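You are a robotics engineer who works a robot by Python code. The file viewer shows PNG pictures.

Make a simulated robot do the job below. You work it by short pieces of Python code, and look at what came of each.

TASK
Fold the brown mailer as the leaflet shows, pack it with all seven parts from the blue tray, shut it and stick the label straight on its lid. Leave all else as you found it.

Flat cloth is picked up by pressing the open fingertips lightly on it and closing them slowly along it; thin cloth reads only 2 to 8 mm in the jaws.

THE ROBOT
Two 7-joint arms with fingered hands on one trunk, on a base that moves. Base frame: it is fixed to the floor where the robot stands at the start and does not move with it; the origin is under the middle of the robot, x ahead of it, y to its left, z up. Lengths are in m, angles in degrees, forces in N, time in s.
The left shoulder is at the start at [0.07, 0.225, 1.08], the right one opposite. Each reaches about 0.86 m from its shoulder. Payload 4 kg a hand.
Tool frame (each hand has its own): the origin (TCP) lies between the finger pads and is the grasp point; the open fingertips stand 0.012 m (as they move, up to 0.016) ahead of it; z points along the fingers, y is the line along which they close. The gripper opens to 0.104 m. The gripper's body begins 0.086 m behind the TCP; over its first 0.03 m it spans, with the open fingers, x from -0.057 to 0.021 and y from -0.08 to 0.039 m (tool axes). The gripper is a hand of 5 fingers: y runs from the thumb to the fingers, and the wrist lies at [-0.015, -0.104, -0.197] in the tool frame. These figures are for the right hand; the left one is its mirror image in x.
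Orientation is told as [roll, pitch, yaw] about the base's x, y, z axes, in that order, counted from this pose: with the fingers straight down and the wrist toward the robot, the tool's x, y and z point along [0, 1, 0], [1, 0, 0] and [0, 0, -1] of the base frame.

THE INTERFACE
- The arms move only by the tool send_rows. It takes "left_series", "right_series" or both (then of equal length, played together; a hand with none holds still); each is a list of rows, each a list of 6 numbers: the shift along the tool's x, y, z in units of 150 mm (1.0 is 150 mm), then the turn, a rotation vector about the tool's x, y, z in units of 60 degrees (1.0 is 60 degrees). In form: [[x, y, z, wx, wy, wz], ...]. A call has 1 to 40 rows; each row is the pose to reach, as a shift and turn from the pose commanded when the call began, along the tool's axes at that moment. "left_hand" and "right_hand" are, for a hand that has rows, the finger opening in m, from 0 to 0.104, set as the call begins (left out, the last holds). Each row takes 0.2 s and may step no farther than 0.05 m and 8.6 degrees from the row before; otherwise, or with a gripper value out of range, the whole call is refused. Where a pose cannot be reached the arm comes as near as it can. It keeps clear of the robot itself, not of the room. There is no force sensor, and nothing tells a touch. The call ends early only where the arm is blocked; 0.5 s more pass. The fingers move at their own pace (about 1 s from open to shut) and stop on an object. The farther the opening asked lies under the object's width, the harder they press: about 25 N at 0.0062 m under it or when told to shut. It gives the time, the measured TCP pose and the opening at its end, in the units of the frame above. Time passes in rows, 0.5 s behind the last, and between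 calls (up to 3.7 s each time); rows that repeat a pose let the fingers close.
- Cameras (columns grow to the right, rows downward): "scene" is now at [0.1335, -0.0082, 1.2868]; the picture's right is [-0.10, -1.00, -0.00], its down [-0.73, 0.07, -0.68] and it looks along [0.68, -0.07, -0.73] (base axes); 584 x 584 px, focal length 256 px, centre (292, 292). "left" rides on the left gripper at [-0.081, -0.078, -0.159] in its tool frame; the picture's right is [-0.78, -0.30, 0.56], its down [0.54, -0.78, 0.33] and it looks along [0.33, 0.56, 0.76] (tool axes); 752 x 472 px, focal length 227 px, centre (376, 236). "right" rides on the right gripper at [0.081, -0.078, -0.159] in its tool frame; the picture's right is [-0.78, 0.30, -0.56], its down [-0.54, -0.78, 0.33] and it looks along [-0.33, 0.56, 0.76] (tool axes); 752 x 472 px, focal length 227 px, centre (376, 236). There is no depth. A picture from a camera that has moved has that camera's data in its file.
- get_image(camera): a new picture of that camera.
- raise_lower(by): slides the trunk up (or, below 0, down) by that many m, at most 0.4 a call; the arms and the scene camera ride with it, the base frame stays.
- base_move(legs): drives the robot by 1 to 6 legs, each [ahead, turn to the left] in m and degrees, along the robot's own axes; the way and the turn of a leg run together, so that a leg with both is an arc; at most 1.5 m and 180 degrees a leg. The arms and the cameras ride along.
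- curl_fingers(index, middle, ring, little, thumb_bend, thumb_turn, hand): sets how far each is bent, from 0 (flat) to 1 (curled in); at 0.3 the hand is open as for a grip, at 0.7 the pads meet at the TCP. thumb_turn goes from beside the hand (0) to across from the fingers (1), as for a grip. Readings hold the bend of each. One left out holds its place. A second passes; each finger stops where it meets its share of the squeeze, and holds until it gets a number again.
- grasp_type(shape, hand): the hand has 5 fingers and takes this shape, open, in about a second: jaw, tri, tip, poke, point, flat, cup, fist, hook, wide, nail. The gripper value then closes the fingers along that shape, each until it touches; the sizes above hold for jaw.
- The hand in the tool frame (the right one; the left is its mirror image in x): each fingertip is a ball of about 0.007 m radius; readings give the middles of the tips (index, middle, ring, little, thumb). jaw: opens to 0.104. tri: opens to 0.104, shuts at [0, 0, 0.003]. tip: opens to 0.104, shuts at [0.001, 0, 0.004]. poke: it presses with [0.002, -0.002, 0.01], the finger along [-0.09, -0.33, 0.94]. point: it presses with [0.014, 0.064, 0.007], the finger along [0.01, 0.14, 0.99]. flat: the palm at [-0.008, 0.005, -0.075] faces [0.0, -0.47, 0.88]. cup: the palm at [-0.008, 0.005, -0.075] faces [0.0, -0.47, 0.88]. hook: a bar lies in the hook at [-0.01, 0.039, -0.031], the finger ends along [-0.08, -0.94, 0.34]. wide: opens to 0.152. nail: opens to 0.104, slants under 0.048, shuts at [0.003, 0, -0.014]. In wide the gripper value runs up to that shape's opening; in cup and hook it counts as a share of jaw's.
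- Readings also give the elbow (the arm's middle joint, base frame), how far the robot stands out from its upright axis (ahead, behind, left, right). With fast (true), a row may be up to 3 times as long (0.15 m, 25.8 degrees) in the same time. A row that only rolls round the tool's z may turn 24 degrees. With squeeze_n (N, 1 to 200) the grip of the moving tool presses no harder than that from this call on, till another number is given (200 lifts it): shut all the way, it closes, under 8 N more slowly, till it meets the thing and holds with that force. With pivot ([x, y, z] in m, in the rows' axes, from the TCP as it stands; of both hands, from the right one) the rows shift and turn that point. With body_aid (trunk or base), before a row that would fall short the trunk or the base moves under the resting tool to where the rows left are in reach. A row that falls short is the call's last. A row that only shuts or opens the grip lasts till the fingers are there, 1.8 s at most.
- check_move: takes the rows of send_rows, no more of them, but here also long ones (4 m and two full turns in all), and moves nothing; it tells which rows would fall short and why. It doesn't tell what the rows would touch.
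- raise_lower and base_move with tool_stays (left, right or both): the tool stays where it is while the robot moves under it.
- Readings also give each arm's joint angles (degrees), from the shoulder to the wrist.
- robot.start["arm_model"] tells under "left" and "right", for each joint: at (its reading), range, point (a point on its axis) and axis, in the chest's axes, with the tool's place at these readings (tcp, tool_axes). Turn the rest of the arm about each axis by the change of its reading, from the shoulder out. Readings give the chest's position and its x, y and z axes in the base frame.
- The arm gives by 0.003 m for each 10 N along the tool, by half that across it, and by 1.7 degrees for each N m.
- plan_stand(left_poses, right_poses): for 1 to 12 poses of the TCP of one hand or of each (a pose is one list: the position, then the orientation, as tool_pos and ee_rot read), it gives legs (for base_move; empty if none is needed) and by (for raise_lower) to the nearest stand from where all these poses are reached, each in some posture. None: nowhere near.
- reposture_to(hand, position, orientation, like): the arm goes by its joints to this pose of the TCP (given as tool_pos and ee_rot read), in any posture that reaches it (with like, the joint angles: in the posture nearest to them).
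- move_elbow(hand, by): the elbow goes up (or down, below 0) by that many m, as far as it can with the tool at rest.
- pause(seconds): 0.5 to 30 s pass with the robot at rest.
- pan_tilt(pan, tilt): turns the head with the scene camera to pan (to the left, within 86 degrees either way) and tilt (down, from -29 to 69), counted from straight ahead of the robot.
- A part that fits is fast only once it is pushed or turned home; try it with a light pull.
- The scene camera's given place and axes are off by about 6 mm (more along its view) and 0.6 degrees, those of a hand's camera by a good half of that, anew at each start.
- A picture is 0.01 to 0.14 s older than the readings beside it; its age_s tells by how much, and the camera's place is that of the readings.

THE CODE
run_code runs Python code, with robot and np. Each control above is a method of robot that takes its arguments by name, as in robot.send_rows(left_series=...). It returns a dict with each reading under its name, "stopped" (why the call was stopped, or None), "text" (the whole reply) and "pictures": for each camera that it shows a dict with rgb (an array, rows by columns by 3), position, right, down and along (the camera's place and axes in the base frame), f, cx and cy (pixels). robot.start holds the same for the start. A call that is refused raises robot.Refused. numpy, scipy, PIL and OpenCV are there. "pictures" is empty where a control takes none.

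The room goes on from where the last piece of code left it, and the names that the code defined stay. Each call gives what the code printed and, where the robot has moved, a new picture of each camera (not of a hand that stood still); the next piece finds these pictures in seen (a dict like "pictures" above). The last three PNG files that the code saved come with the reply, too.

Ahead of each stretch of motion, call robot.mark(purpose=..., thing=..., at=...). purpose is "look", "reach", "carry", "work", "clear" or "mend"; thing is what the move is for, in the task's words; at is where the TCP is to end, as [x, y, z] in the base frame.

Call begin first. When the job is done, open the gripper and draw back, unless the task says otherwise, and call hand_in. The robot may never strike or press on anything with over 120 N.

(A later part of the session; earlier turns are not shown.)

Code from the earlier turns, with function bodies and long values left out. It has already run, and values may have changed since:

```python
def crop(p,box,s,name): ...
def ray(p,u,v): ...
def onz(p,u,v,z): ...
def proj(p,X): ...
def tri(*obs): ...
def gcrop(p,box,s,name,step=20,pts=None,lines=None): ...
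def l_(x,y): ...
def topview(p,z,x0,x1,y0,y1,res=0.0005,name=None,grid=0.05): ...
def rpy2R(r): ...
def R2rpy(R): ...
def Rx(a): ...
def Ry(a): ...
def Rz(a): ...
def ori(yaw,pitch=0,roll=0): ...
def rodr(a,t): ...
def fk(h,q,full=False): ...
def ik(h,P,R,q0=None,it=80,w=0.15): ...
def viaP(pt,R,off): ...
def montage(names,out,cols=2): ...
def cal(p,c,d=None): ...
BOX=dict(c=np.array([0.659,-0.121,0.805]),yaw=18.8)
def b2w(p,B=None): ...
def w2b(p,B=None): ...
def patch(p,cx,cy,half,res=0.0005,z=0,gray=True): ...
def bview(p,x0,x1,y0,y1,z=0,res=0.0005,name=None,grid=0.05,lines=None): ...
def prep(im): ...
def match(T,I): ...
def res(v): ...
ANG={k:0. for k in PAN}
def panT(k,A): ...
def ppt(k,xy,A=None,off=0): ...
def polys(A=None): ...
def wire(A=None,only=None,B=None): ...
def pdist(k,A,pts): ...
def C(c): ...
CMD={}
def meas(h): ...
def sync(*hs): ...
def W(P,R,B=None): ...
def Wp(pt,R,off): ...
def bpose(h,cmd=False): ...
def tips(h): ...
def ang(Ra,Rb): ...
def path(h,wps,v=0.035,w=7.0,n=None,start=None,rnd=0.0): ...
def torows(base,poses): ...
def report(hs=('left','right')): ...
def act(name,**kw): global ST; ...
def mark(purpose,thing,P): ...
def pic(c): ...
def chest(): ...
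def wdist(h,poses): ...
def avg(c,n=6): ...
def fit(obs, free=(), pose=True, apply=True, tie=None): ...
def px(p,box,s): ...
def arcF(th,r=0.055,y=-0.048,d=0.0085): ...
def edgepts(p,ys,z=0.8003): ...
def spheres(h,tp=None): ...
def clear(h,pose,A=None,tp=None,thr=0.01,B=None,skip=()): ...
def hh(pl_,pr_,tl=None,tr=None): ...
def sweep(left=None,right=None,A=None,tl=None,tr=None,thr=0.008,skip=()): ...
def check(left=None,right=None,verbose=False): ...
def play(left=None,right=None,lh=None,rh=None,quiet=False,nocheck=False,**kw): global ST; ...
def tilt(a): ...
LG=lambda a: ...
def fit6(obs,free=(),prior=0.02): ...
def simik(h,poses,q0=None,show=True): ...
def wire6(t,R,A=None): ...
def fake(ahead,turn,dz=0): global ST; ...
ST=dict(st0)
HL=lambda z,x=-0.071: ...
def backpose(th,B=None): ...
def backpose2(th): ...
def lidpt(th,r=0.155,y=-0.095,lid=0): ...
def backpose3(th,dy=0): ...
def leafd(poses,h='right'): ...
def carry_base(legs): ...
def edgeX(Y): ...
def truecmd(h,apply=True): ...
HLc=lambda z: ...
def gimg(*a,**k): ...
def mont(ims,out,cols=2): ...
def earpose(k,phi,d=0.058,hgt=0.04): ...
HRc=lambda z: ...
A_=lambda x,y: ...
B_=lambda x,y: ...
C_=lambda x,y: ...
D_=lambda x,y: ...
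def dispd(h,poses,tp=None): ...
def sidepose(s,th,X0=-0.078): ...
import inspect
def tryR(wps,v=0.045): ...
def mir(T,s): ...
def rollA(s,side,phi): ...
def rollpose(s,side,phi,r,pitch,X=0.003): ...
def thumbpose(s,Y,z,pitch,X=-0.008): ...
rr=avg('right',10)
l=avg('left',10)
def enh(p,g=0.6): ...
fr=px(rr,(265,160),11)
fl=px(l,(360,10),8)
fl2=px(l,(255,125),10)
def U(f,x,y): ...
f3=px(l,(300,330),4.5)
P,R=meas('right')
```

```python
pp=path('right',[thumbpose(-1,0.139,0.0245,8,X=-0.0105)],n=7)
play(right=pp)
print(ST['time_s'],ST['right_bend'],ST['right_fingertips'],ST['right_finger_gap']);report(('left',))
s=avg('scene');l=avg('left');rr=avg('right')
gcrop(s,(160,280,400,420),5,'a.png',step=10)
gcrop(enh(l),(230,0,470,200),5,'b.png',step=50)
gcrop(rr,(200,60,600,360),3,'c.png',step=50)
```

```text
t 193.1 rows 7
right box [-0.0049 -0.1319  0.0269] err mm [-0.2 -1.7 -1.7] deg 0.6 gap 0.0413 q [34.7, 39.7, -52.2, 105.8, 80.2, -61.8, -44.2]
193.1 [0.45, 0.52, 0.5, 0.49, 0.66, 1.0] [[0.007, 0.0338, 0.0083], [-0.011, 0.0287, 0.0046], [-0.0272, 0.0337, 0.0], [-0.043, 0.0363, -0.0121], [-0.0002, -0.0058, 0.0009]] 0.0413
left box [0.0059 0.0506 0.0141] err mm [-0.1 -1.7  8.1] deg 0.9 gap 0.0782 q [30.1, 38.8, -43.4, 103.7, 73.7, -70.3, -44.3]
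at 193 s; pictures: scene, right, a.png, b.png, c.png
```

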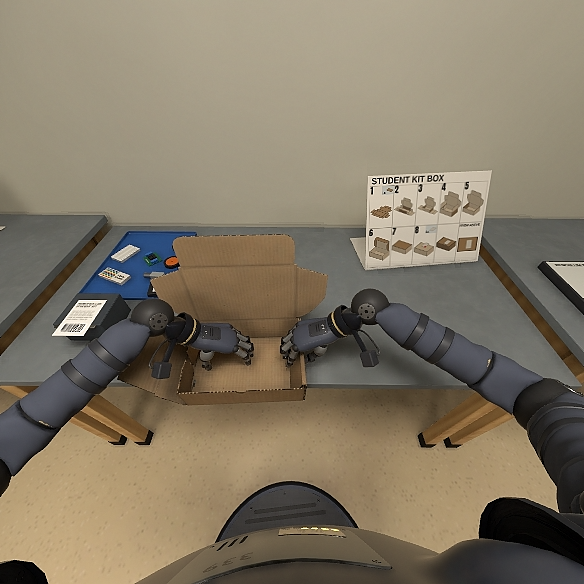

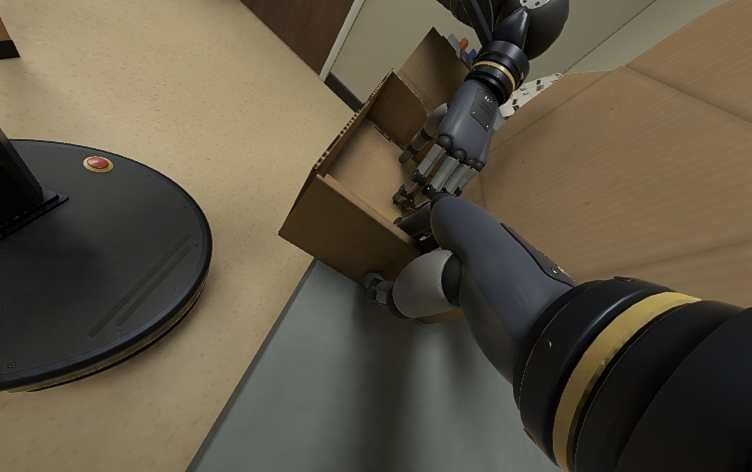

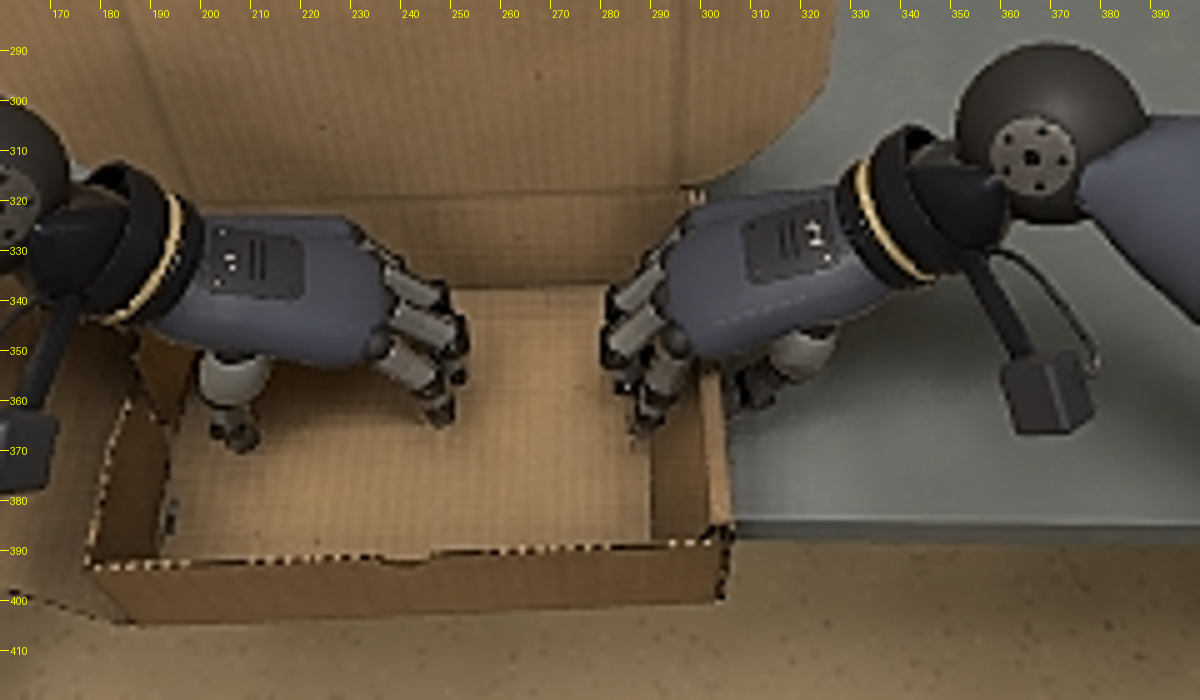

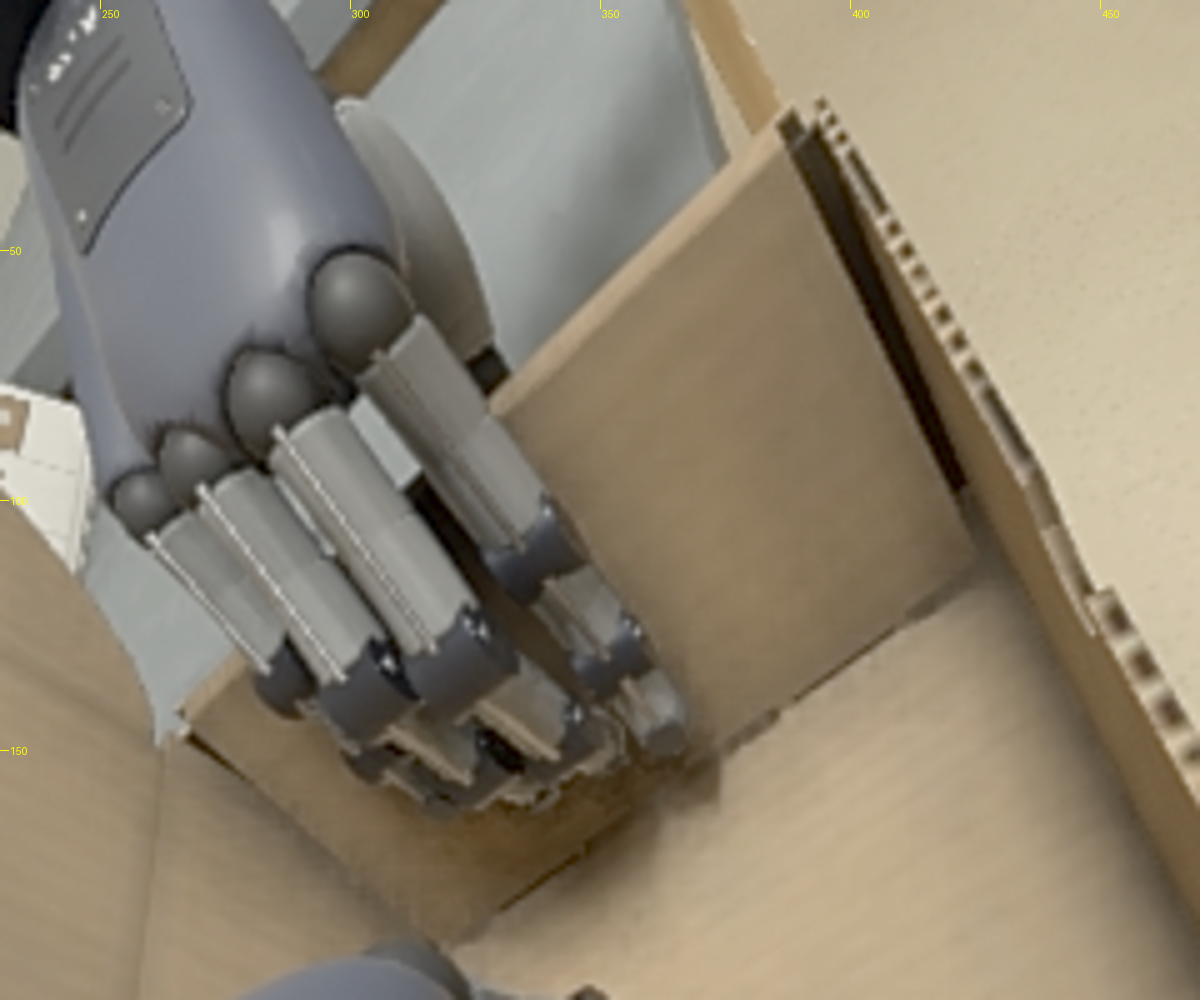

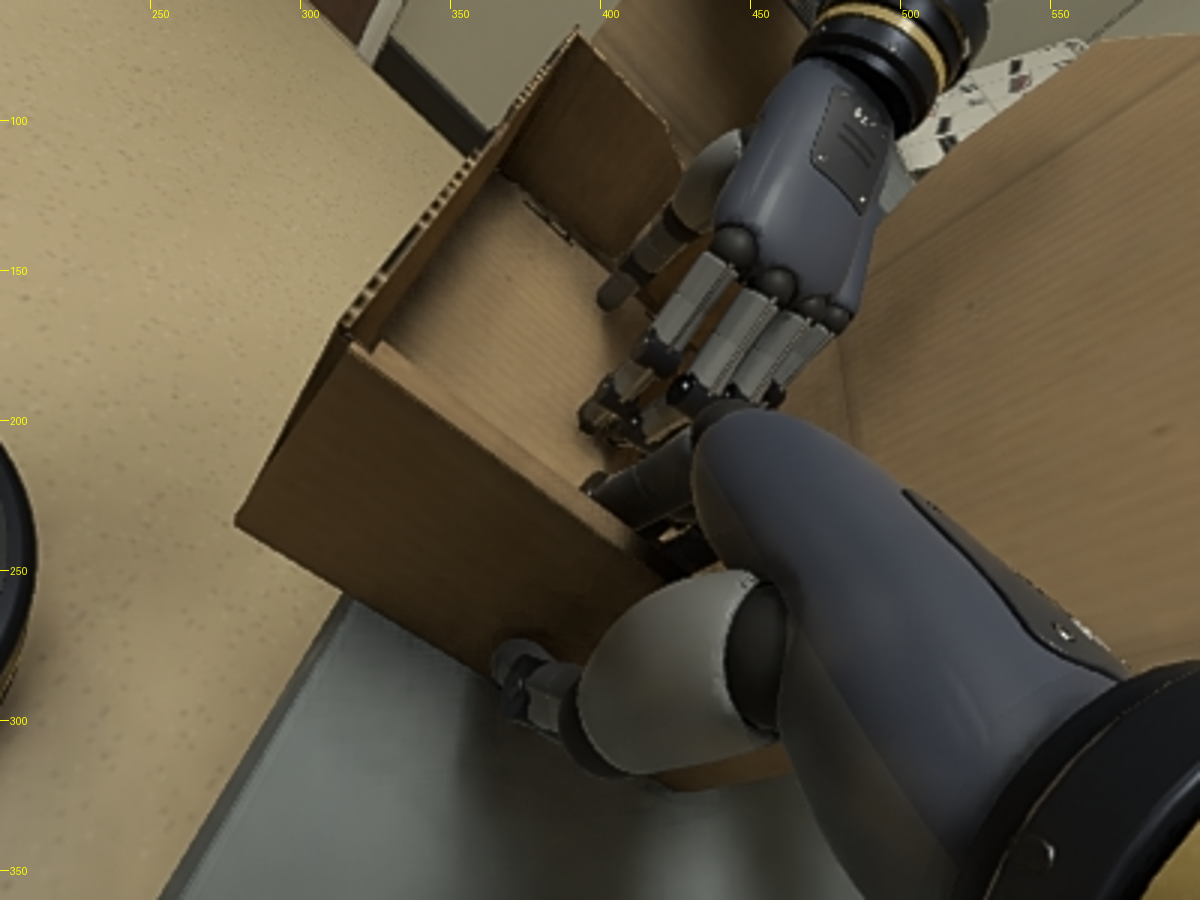

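```python
act('curl_fingers',index=0.75,middle=0.75,ring=0.75,little=0.75,hand='right')
print(ST['time_s'],ST['right_bend'],ST['right_fingertips'],ST['right_finger_gap']);report()
l=avg('left');gcrop(enh(l),(230,0,470,200),4,'a.png',step=50)
def shift(p,d): return (p[0]+Rz(BOX['yaw'])@np.array(d,float),p[1])
ll=path('left',[shift(CMD['left'],(0,0,-0.005))],n=2);ll+=path('left',[shift(ll[-1],(0,0.004,0))],n=4,start=ll[-1])
pp=[CMD['right']]*2+path('right',[shift(CMD['right'],(0,-0.014,0))],n=4)
play(ll,pp)
print(ST['time_s'],ST['right_bend'],ST['right_fingertips'],ST['right_finger_gap'])
s=avg('scene');l=avg('left');rr=avg('right')
gcrop(enh(l),(230,0,470,200),4,'b.png',step=50)
gcrop(rr,(200,60,600,360),3,'c.png',step=50)
```

```text
194.4 [0.55, 0.57, 0.6, 0.61, 0.65, 1.0] [[0.0079, 0.0223, 0.007], [-0.0128, 0.0218, 0.0066], [-0.0325, 0.0211, 0.0001], [-0.0458, 0.018, -0.0099], [0.0002, -0.0087, 0.0025]] 0.0172
left box [0.0048 0.0518 0.0149] err mm [-1.2 -0.5  8.9] deg 1.0 gap 0.0807 q [30.1, 38.8, -43.4, 103.7, 73.8, -70.3, -44.3]
right box [-0.0052 -0.1283  0.0287] err mm [-0.5  1.9  0.1] deg 0.9 gap 0.0172 q [34.9, 39.4, -52.2, 105.4, 81.0, -62.0, -45.0]
t 196.9 rows 6
left box [0.0057 0.052  0.0145] err mm [-0.3 -4.3 13.5] deg 0.9 gap 0.083 q [30.4, 38.6, -43.6, 103.5, 73.5, -70.5, -44.3]
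right box [-0.0062 -0.1387  0.028 ] err mm [-1.5  5.5 -0.6] deg 1.2 gap 0.0123 q [34.2, 40.9, -51.5, 105.5, 82.9, -61.9, -47.1]
196.9 [0.56, 0.58, 0.62, 0.62, 0.66, 1.0] [[0.0076, 0.0202, 0.007], [-0.0111, 0.02, 0.0071], [-0.0327, 0.0183, -0.0016], [-0.0459, 0.0169, -0.0111], [0.0004, -0.0057, 0.0001]] 0.0123
at 197 s; pictures: scene, right, left, a.png, b.png, c.png
```

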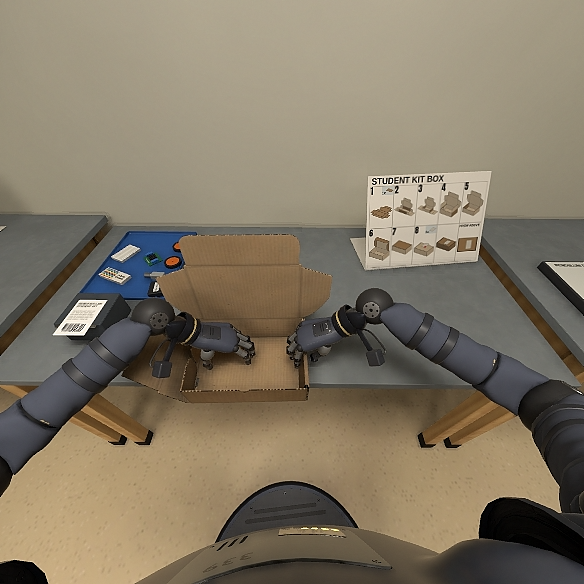

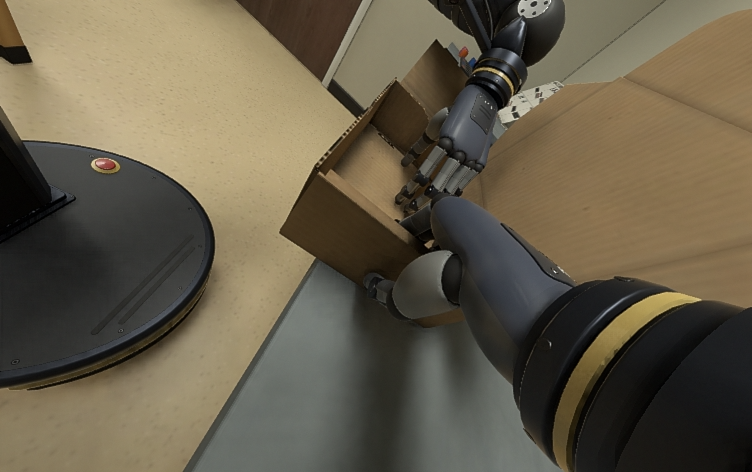

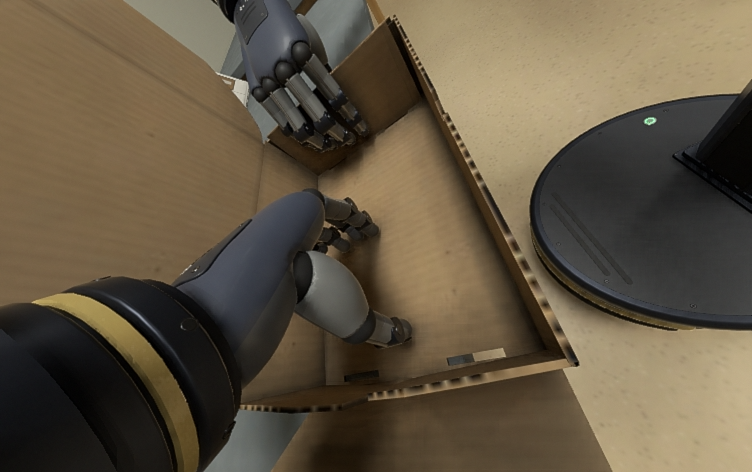

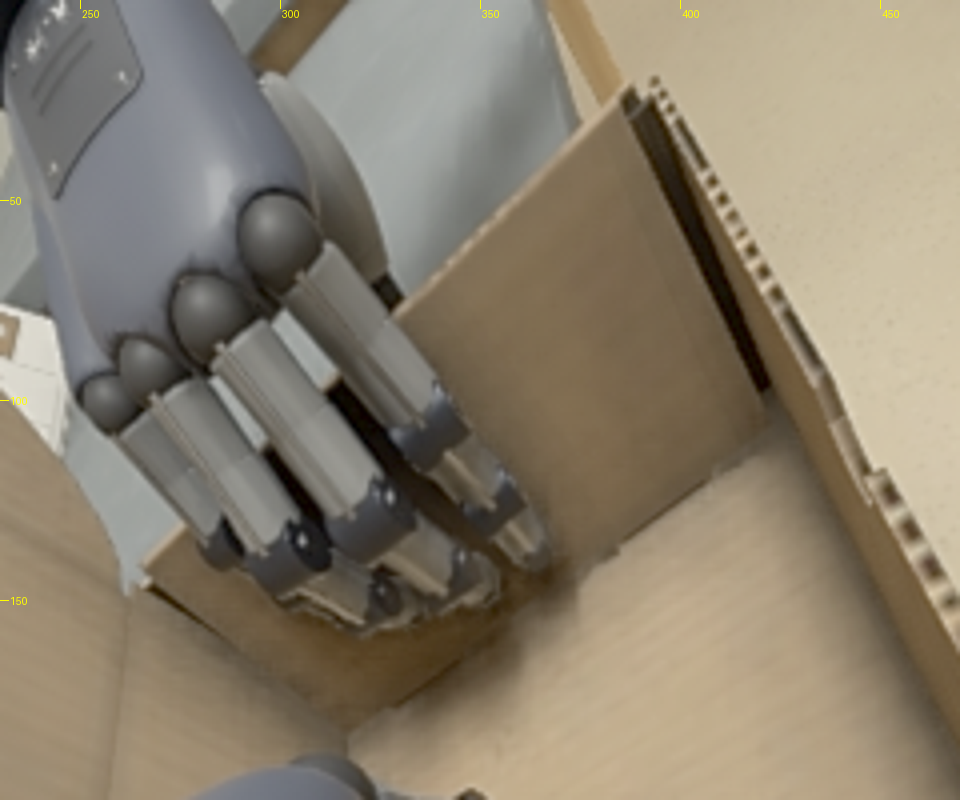

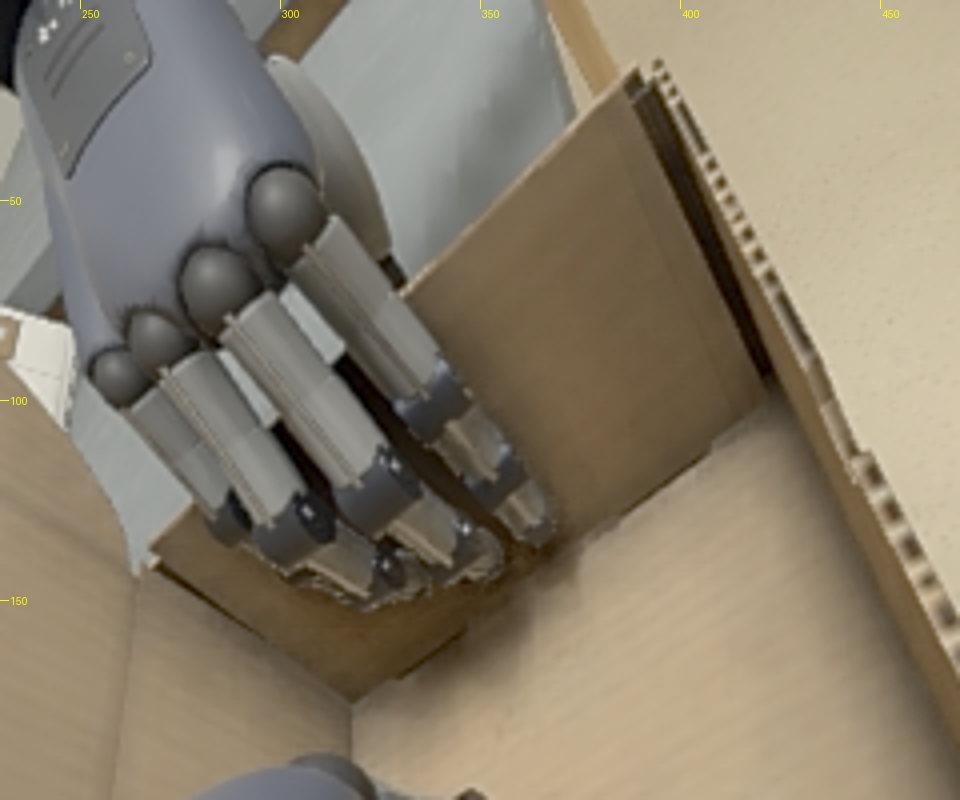

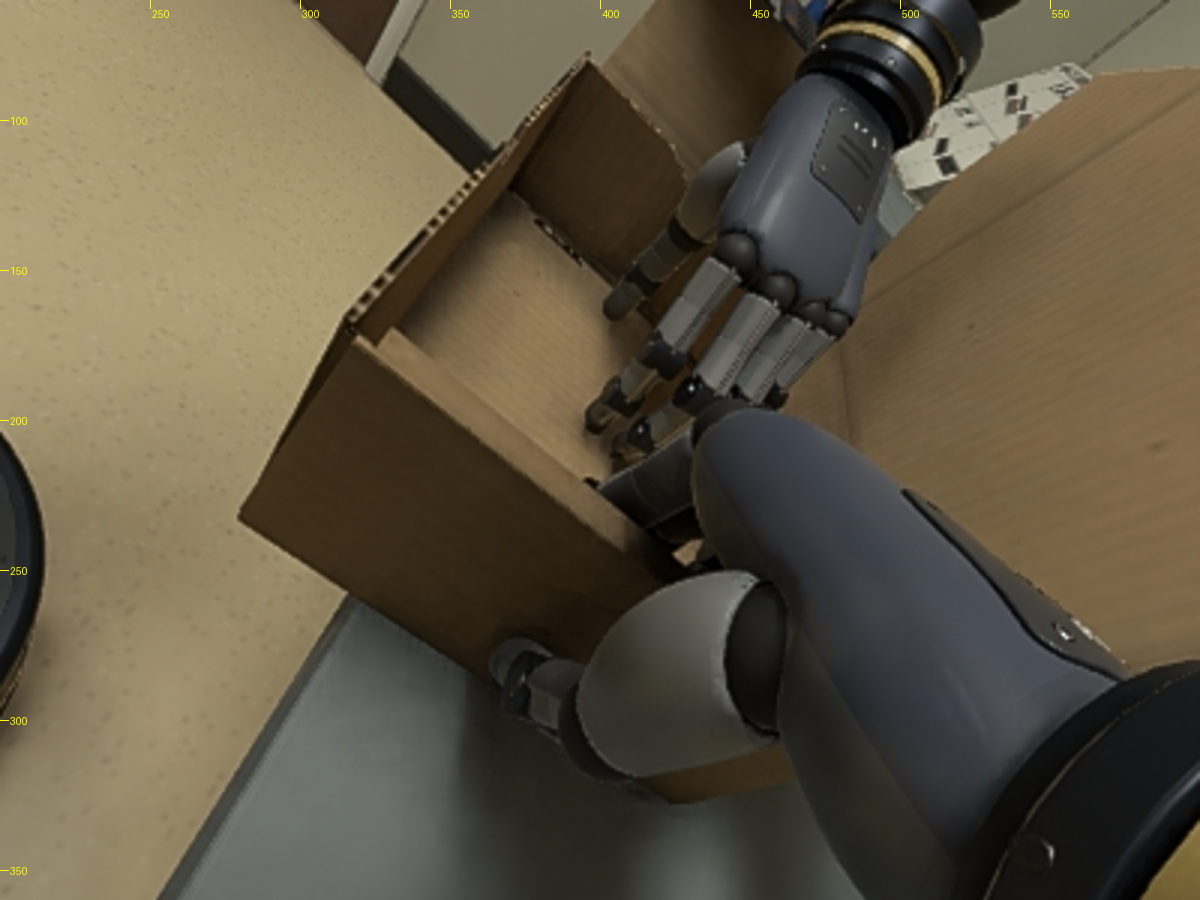

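```python
l=avg('left',10)
gcrop(enh(l),(305,80,435,185),9,'a.png',step=10)
gcrop(enh(l),(330,330,590,400),4.5,'b.png',step=20)
gcrop(enh(l),(360,5,420,55),14,'c.png',step=10)
```

```text
at 197 s; pictures: a.png, b.png, c.png
```

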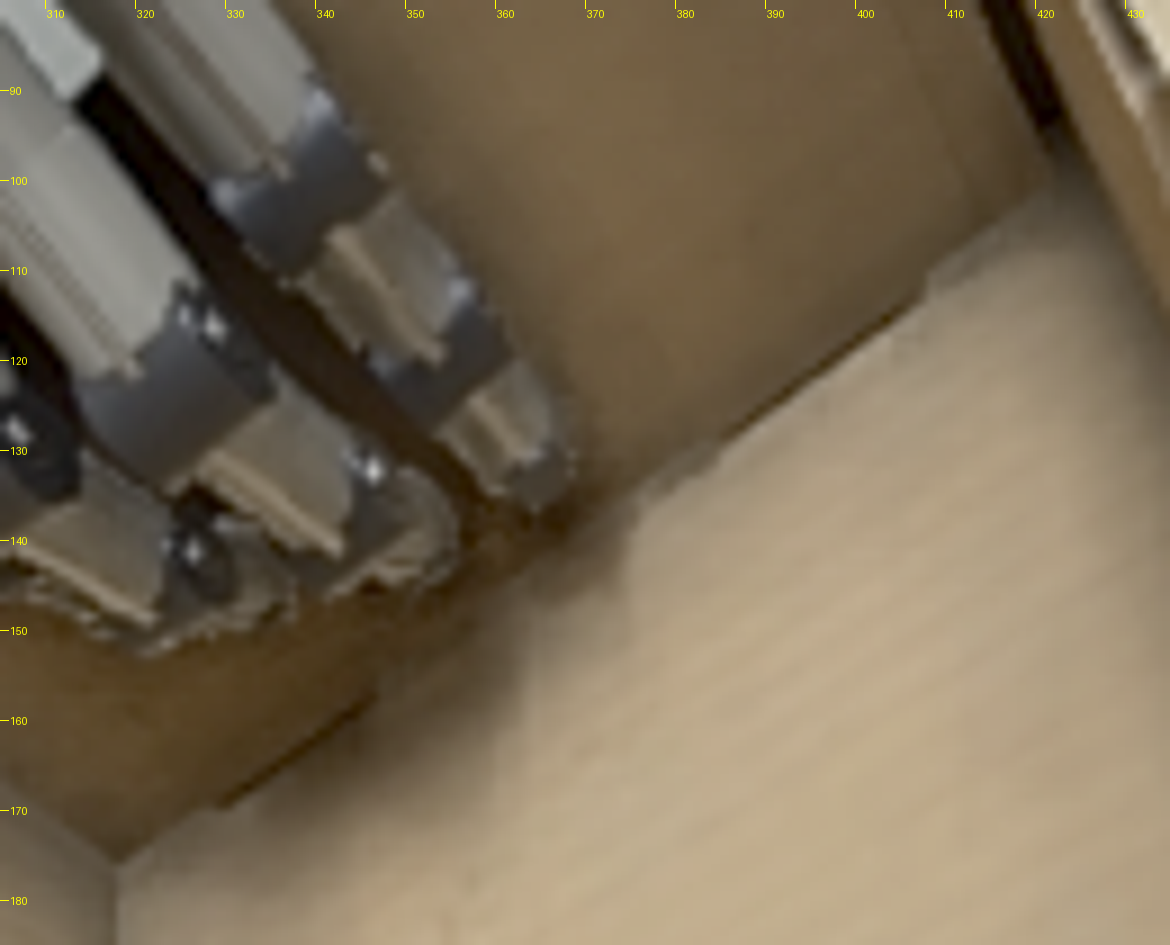

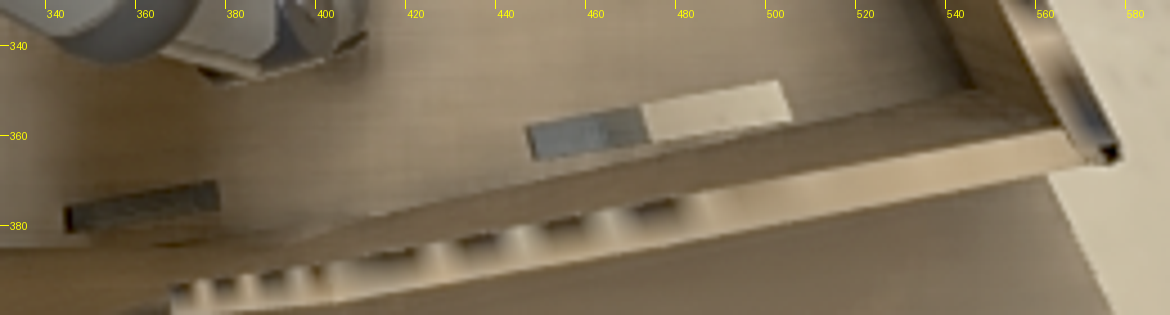

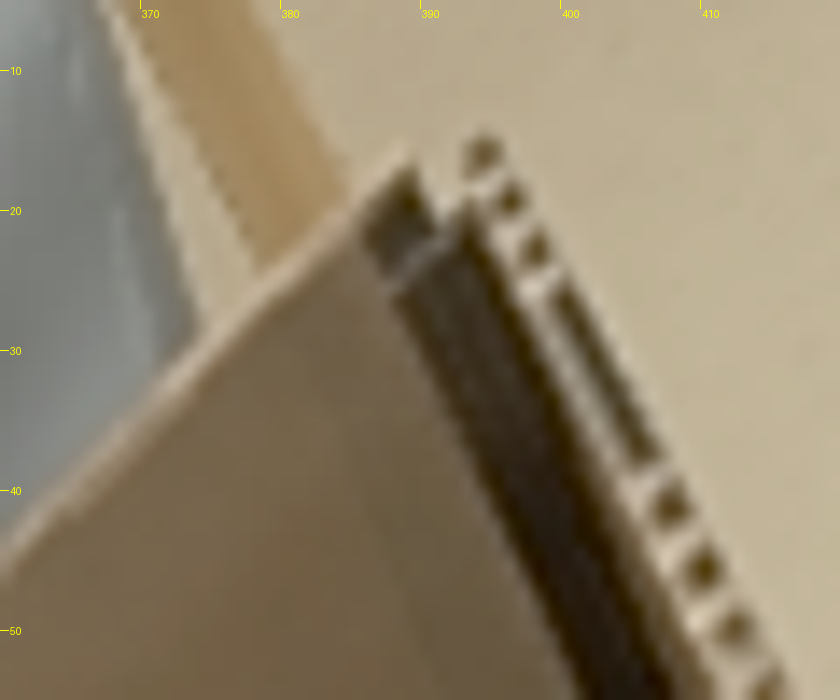

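```python
fa=px(l,(305,80),9);fb=px(l,(330,330),4.5)
T_=[w2b(onz(*U(fa,x,y),0.8025)) for x,y in [(722,440),(920,298),(222,806),(372,697)]]
S_=[w2b(onz(*U(fb,x,y),0.8025)) for x,y in [(525,126),(535,160),(778,81),(793,119),(63,207),(66,233),(217,181),(220,208)]]
print(np.round(T_,4));print(np.round(S_,4))
print(np.round(w2b(onz(*U(fa,118,862),0.8025)),4))
P,R=meas('right');print(np.round(w2b(np.array(ST['right_fingertips'])@R.T+P),4))
```

```text
[[-0.035  -0.1268  0.0022]
 [-0.0651 -0.1255  0.0022]
 [ 0.057  -0.1294  0.0022]
 [ 0.0267 -0.1284  0.0022]]
[[-0.0242  0.1168  0.0022]
 [-0.0241  0.1212  0.0022]
 [-0.0599  0.1179  0.0022]
 [-0.0598  0.1224  0.0022]
 [ 0.0674  0.1136  0.0022]
 [ 0.0673  0.1178  0.0022]
 [ 0.032   0.115   0.0022]
 [ 0.0323  0.119   0.0022]]
[ 0.0792 -0.1343  0.0022]
[[-0.0142 -0.1178  0.024 ]
 [ 0.0045 -0.1176  0.0239]
 [ 0.0261 -0.1201  0.0323]
 [ 0.0394 -0.1226  0.0416]
 [-0.0065 -0.1443  0.0271]]
at 197 s; pictures: none, as the robot has not moved
```

```python
pp=path('right',[shift(CMD['right'],(0,-0.001,0.006))],n=3)
play(right=pp)
print(ST['time_s'],ST['right_bend'],ST['right_fingertips'],ST['right_finger_gap']);report(('left',))
s=avg('scene');l=avg('left',10);rr=avg('right')
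gcrop(enh(l),(305,80,435,185),9,'a.png',step=10)
gcrop(enh(l),(330,330,590,400),4.5,'b.png',step=20)
gcrop(enh(l),(360,5,420,55),14,'c.png',step=10)
```

```text
t 198.0 rows 3
right box [-0.0082 -0.1439  0.0305] err mm [-3.5  1.2 -4.1] deg 1.0 gap 0.0107 q [34.3, 41.5, -51.2, 106.0, 83.1, -62.5, -46.4]
198.0 [0.57, 0.59, 0.63, 0.63, 0.66, 1.0] [[0.0085, 0.0187, 0.0071], [-0.0107, 0.018, 0.0068], [-0.0324, 0.0169, -0.0008], [-0.0456, 0.0154, -0.0111], [0.0005, -0.005, 0.0011]] 0.0107
left box [0.008  0.0525 0.0148] err mm [ 2.  -3.8 13.8] deg 0.4 gap 0.075 q [30.6, 38.7, -43.5, 103.3, 73.7, -70.7, -44.1]
at 198 s; pictures: scene, right, left, a.png, b.png, c.png
```

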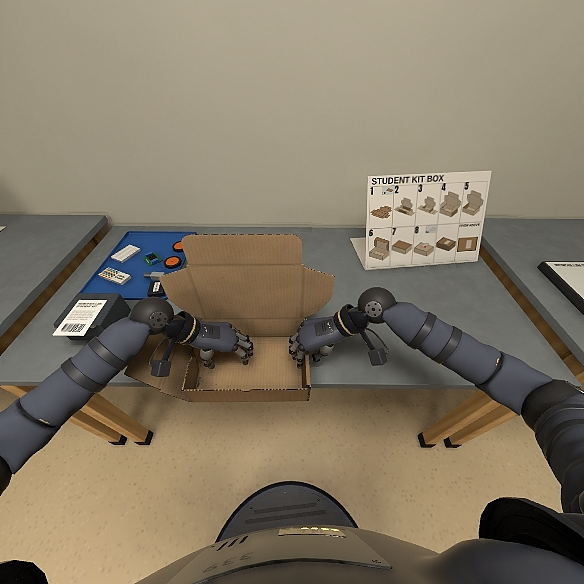

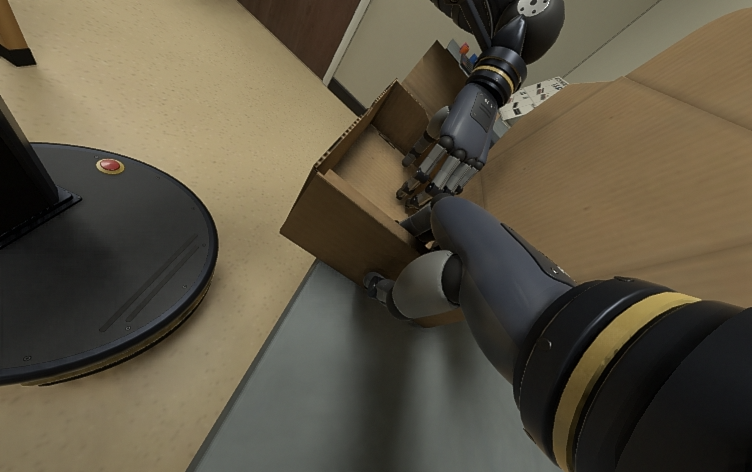

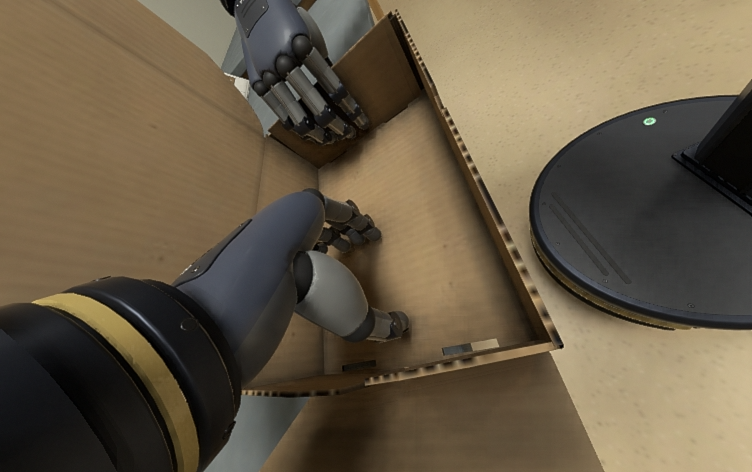

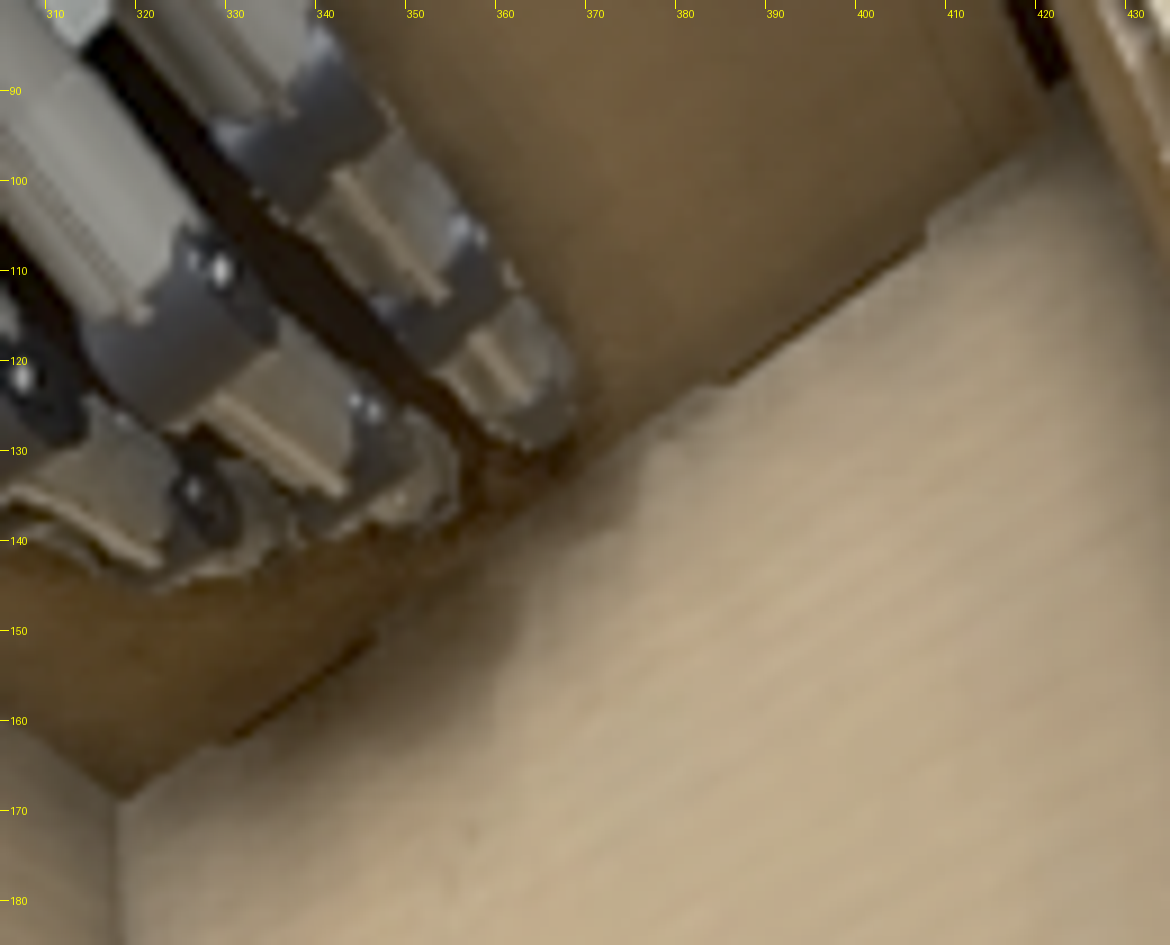

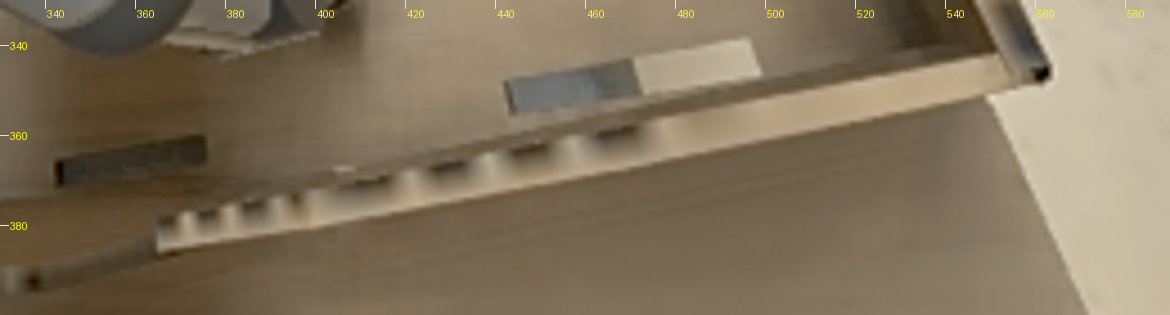

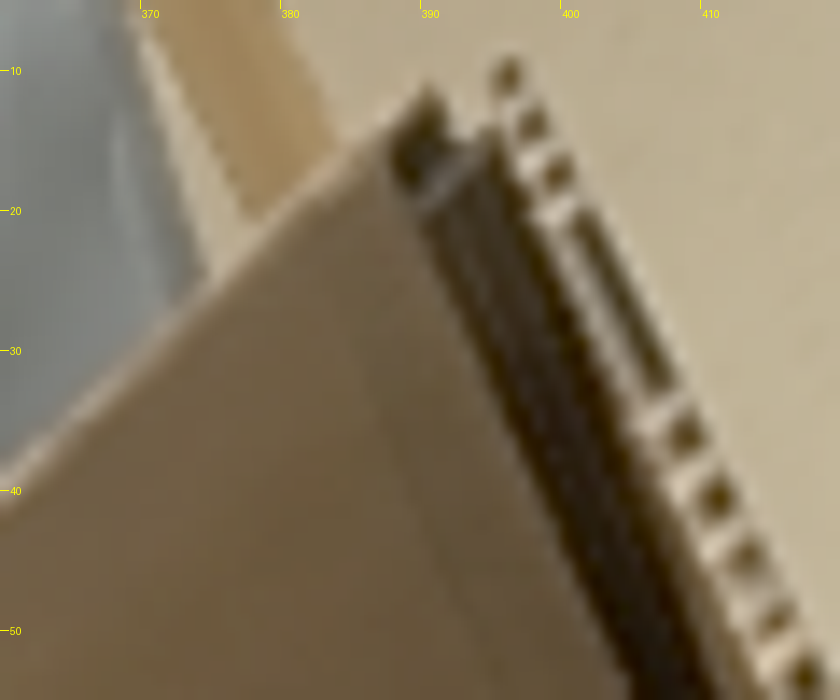

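```python
fa=px(l,(305,80),9);fb=px(l,(330,330),4.5)
T_=[w2b(onz(*U(fa,x,y),0.8025)) for x,y in [(725,383),(925,243),(228,742),(375,637)]]
S_=[w2b(onz(*U(fb,x,y),0.8025)) for x,y in [(503,82),(513,115),(750,38),(762,76),(53,160),(56,186),(205,134),(208,160)]]
print(np.round(T_,4));print(np.round(S_,4))
P,R=meas('right');print(np.round(w2b(np.array(ST['right_fingertips'])@R.T+P),4))
rr=avg('right',10);s=avg('scene',10)
gcrop(enh(rr),(270,150,390,260),9,'a.png',step=10)
gcrop(enh(s),(270,310,330,410),11,'b.png',step=10)
gcrop(enh(l),(240,110,340,190),10,'c.png',step=10)
```

```text
[[-0.0365 -0.1351  0.0022]
 [-0.067  -0.133   0.0022]
 [ 0.0555 -0.1392  0.0022]
 [ 0.0256 -0.1376  0.0022]]
[[-0.0224  0.1121  0.0022]
 [-0.0224  0.1167  0.0022]
 [-0.0584  0.1137  0.0022]
 [-0.0579  0.1184  0.0022]
 [ 0.069   0.1076  0.0022]
 [ 0.0689  0.112   0.0022]
 [ 0.0333  0.1094  0.0022]
 [ 0.0335  0.1134  0.0022]]
[[-0.017  -0.1246  0.0261]
 [ 0.0022 -0.125   0.0262]
 [ 0.024  -0.1268  0.0334]
 [ 0.0373 -0.1295  0.0433]
 [-0.0086 -0.1487  0.0287]]
at 198 s; pictures: a.png, b.png, c.png
```

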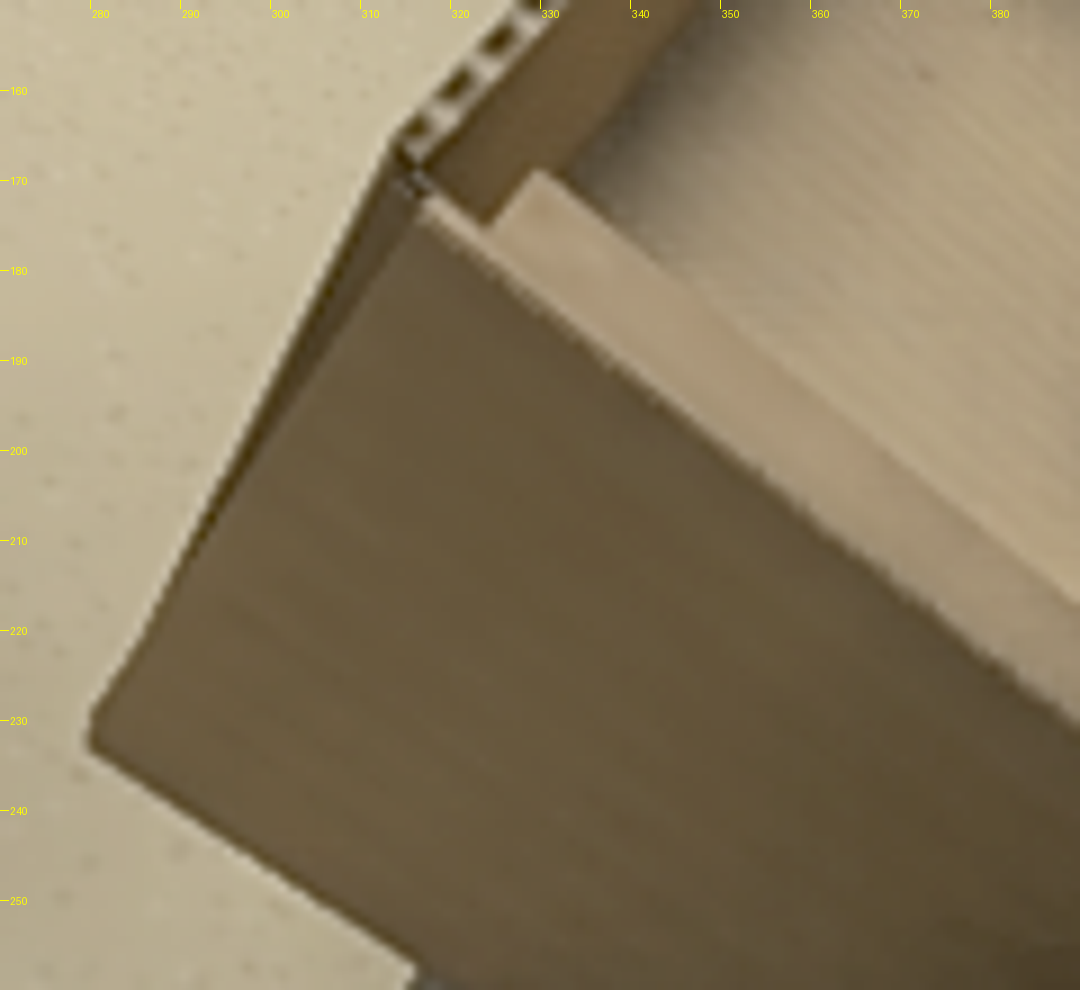

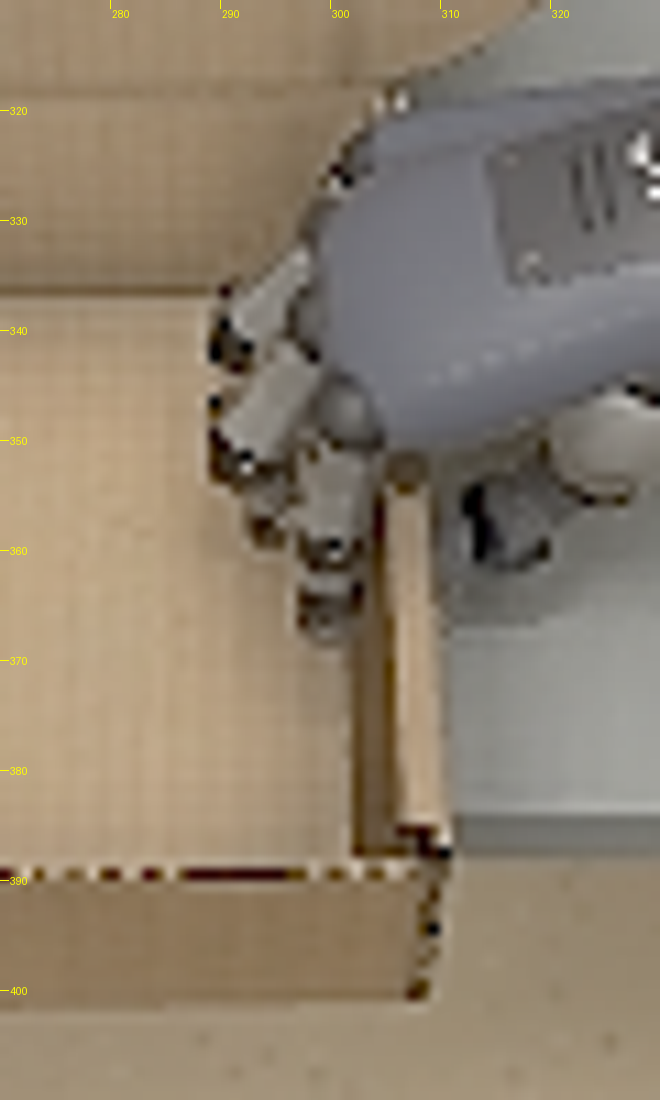

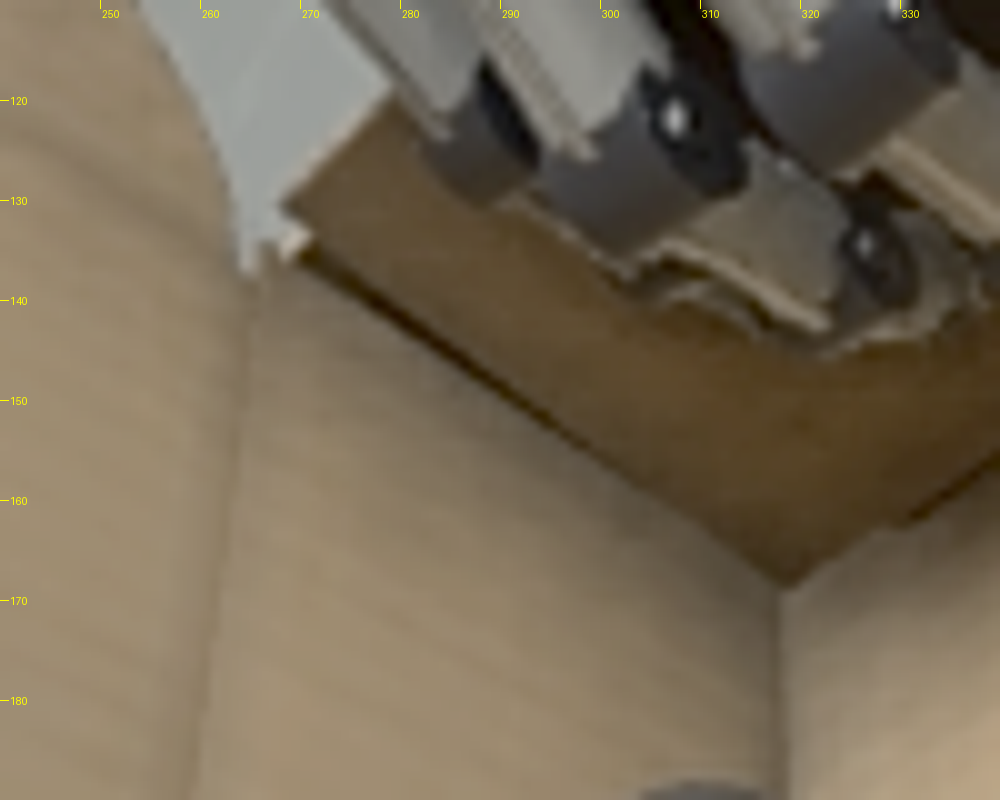

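```python
BOX['c']=b2w((-0.0009,-0.010,0));BOX['yaw']=10.8
ANG.update(front=89,back=89,sideR=90,stripR=70,innerR=107)
print(bpose('right')[0],bpose('left')[0])
PR=np.array([[0.0085,0.0187,0.0071],[-0.0107,0.018,0.0068],[-0.0324,0.0169,-0.0008],[-0.0456,0.0154,-0.0111],[0.0005,-0.012,0.002]])
for ro in (12,-12):
    p=W((-0.014,-0.1285,0.0205),ori(90,0,ro));print(ro,np.round(w2b(PR@p[1].T+p[0])[:,2],4),clear('right',p,None,PR,0.01,skip=('innerR','sideR','earFR','earBR')))
```

```text
[-0.0006 -0.1341  0.0305] [0.0058 0.0629 0.0148]
Traceback (most recent call last):
  File "code110", line 6, in <module>
    p=W((-0.014,-0.1285,0.0205),ori(90,0,ro));print(ro,np.round(w2b(PR@p[1].T+p[0])[:,2],4),clear('right',p,None,PR,0.01,skip=('innerR','sideR','earFR','earBR')))
                                                                                            ~~~~~^^^^^^^^^^^^^^^^^^^^^^^^^^^^^^^^^^^^^^^^^^^^^^^^^^^^^^^^^^^^^^^^
  File "code26", line 28, in clear
    d=pdist(k,A,q)-rad
      ~~~~~^^^^^^^
  File "code12", line 33, in pdist
    Rk,t=panT(k,A);q=(pts-t)@Rk;Q=np.array(PAN[k][3]);a=Q;b=np.roll(Q,-1,0);e=b-a
         ~~~~^^^^^
  File "code12", line 20, in panT
    if par is None:return np.eye(3),np.array([0,0,T_/2])
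                                                  ~~^~
TypeError: unsupported operand type(s) for /: 'list' and 'int'
at 198 s; pictures: none, as the robot has not moved
```

```python
T_=0.0023
import types
used={}
def names(co):
    s=set(co.co_names)
    for c_ in co.co_consts:
        if isinstance(c_,types.CodeType): s|=names(c_)
    return s
for k,f in list(globals().items()):
    if isinstance(f,types.FunctionType) and f.__code__.co_filename.startswith('code'):
        for n in names(f.__code__):
            if n in globals() and not callable(globals()[n]) and not isinstance(globals()[n],types.ModuleType): used.setdefault(n,[]).append(k)
print({k:v[:3] for k,v in used.items()})
for ro in (12,-12):
    p=W((-0.014,-0.1285,0.0205),ori(90,0,ro));print(ro,np.round(w2b(PR@p[1].T+p[0])[:,2],4),clear('right',p,None,PR,0.01,skip=('innerR','sideR','earFR','earBR')))
```

```text
{'L': ['l_'], 'R0': ['rpy2R', 'R2rpy', 'ori'], 'AMn': ['fk', 'ik'], 'r_': ['ik', 'T', 'path'], 'TE': ['f', 'clear', 'edgeX'], 'CAL': ['cal'], 'BOX': ['b2w', 'w2b', 'W'], 'OBS': ['res'], 'feats': ['res'], 'FIX': ['res'], 'cams': ['res'], 'PAN': ['panT', 'polys', 'pdist'], 'T_': ['panT', 'pdist'], 'ANG': ['ppt', 'polys', 'fit'], 'c_': ['polys', 'edgepts'], 'seen': ['C'], 'ST': ['meas', 'tips', 'report'], 'CMD': ['sync', 'bpose', 'path'], 'robot': ['check', 'play', 'act'], 'LOG': ['play', 'act'], 'x': ['fit', 'fit6'], 'LEN': ['spheres'], 'MCP': ['spheres'], 'ax': ['tilt'], 'pv': ['LG'], 'GP': ['LG'], 'l1': ['A_'], 's2': ['B_'], 'pr_': ['C_'], 'IT': ['backpose', 'backpose2', 'backpose3'], 'st0': ['fake'], 'PT': ['earpose'], 'pl_': ['D_'], 'LAB': ['dispd'], 'FRt': ['sidepose'], 'JR8': ['tryR'], 'RJ': ['rollpose', 'thumbpose']}
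12 [0.0153 0.0116 0.0145 0.0219 0.0186] {'stripR:palm': 1, 'floor:middle_tip': 2, 'floor:ring_tip': 5, 'table:middle_tip': 5, 'floor:index_tip': 6, 'stripR:little': 6, 'table:index_tip': 8, 'table:ring_tip': 8, 'floor:middle': 9}
-12 [0.0118 0.0161 0.028  0.0408 0.0184] {'floor:index_tip': 2, 'table:index_tip': 5, 'floor:middle_tip': 7, 'stripR:palm': 8, 'table:middle_tip': 9, 'floor:index': 10}
at 198 s; pictures: none, as the robot has not moved
```

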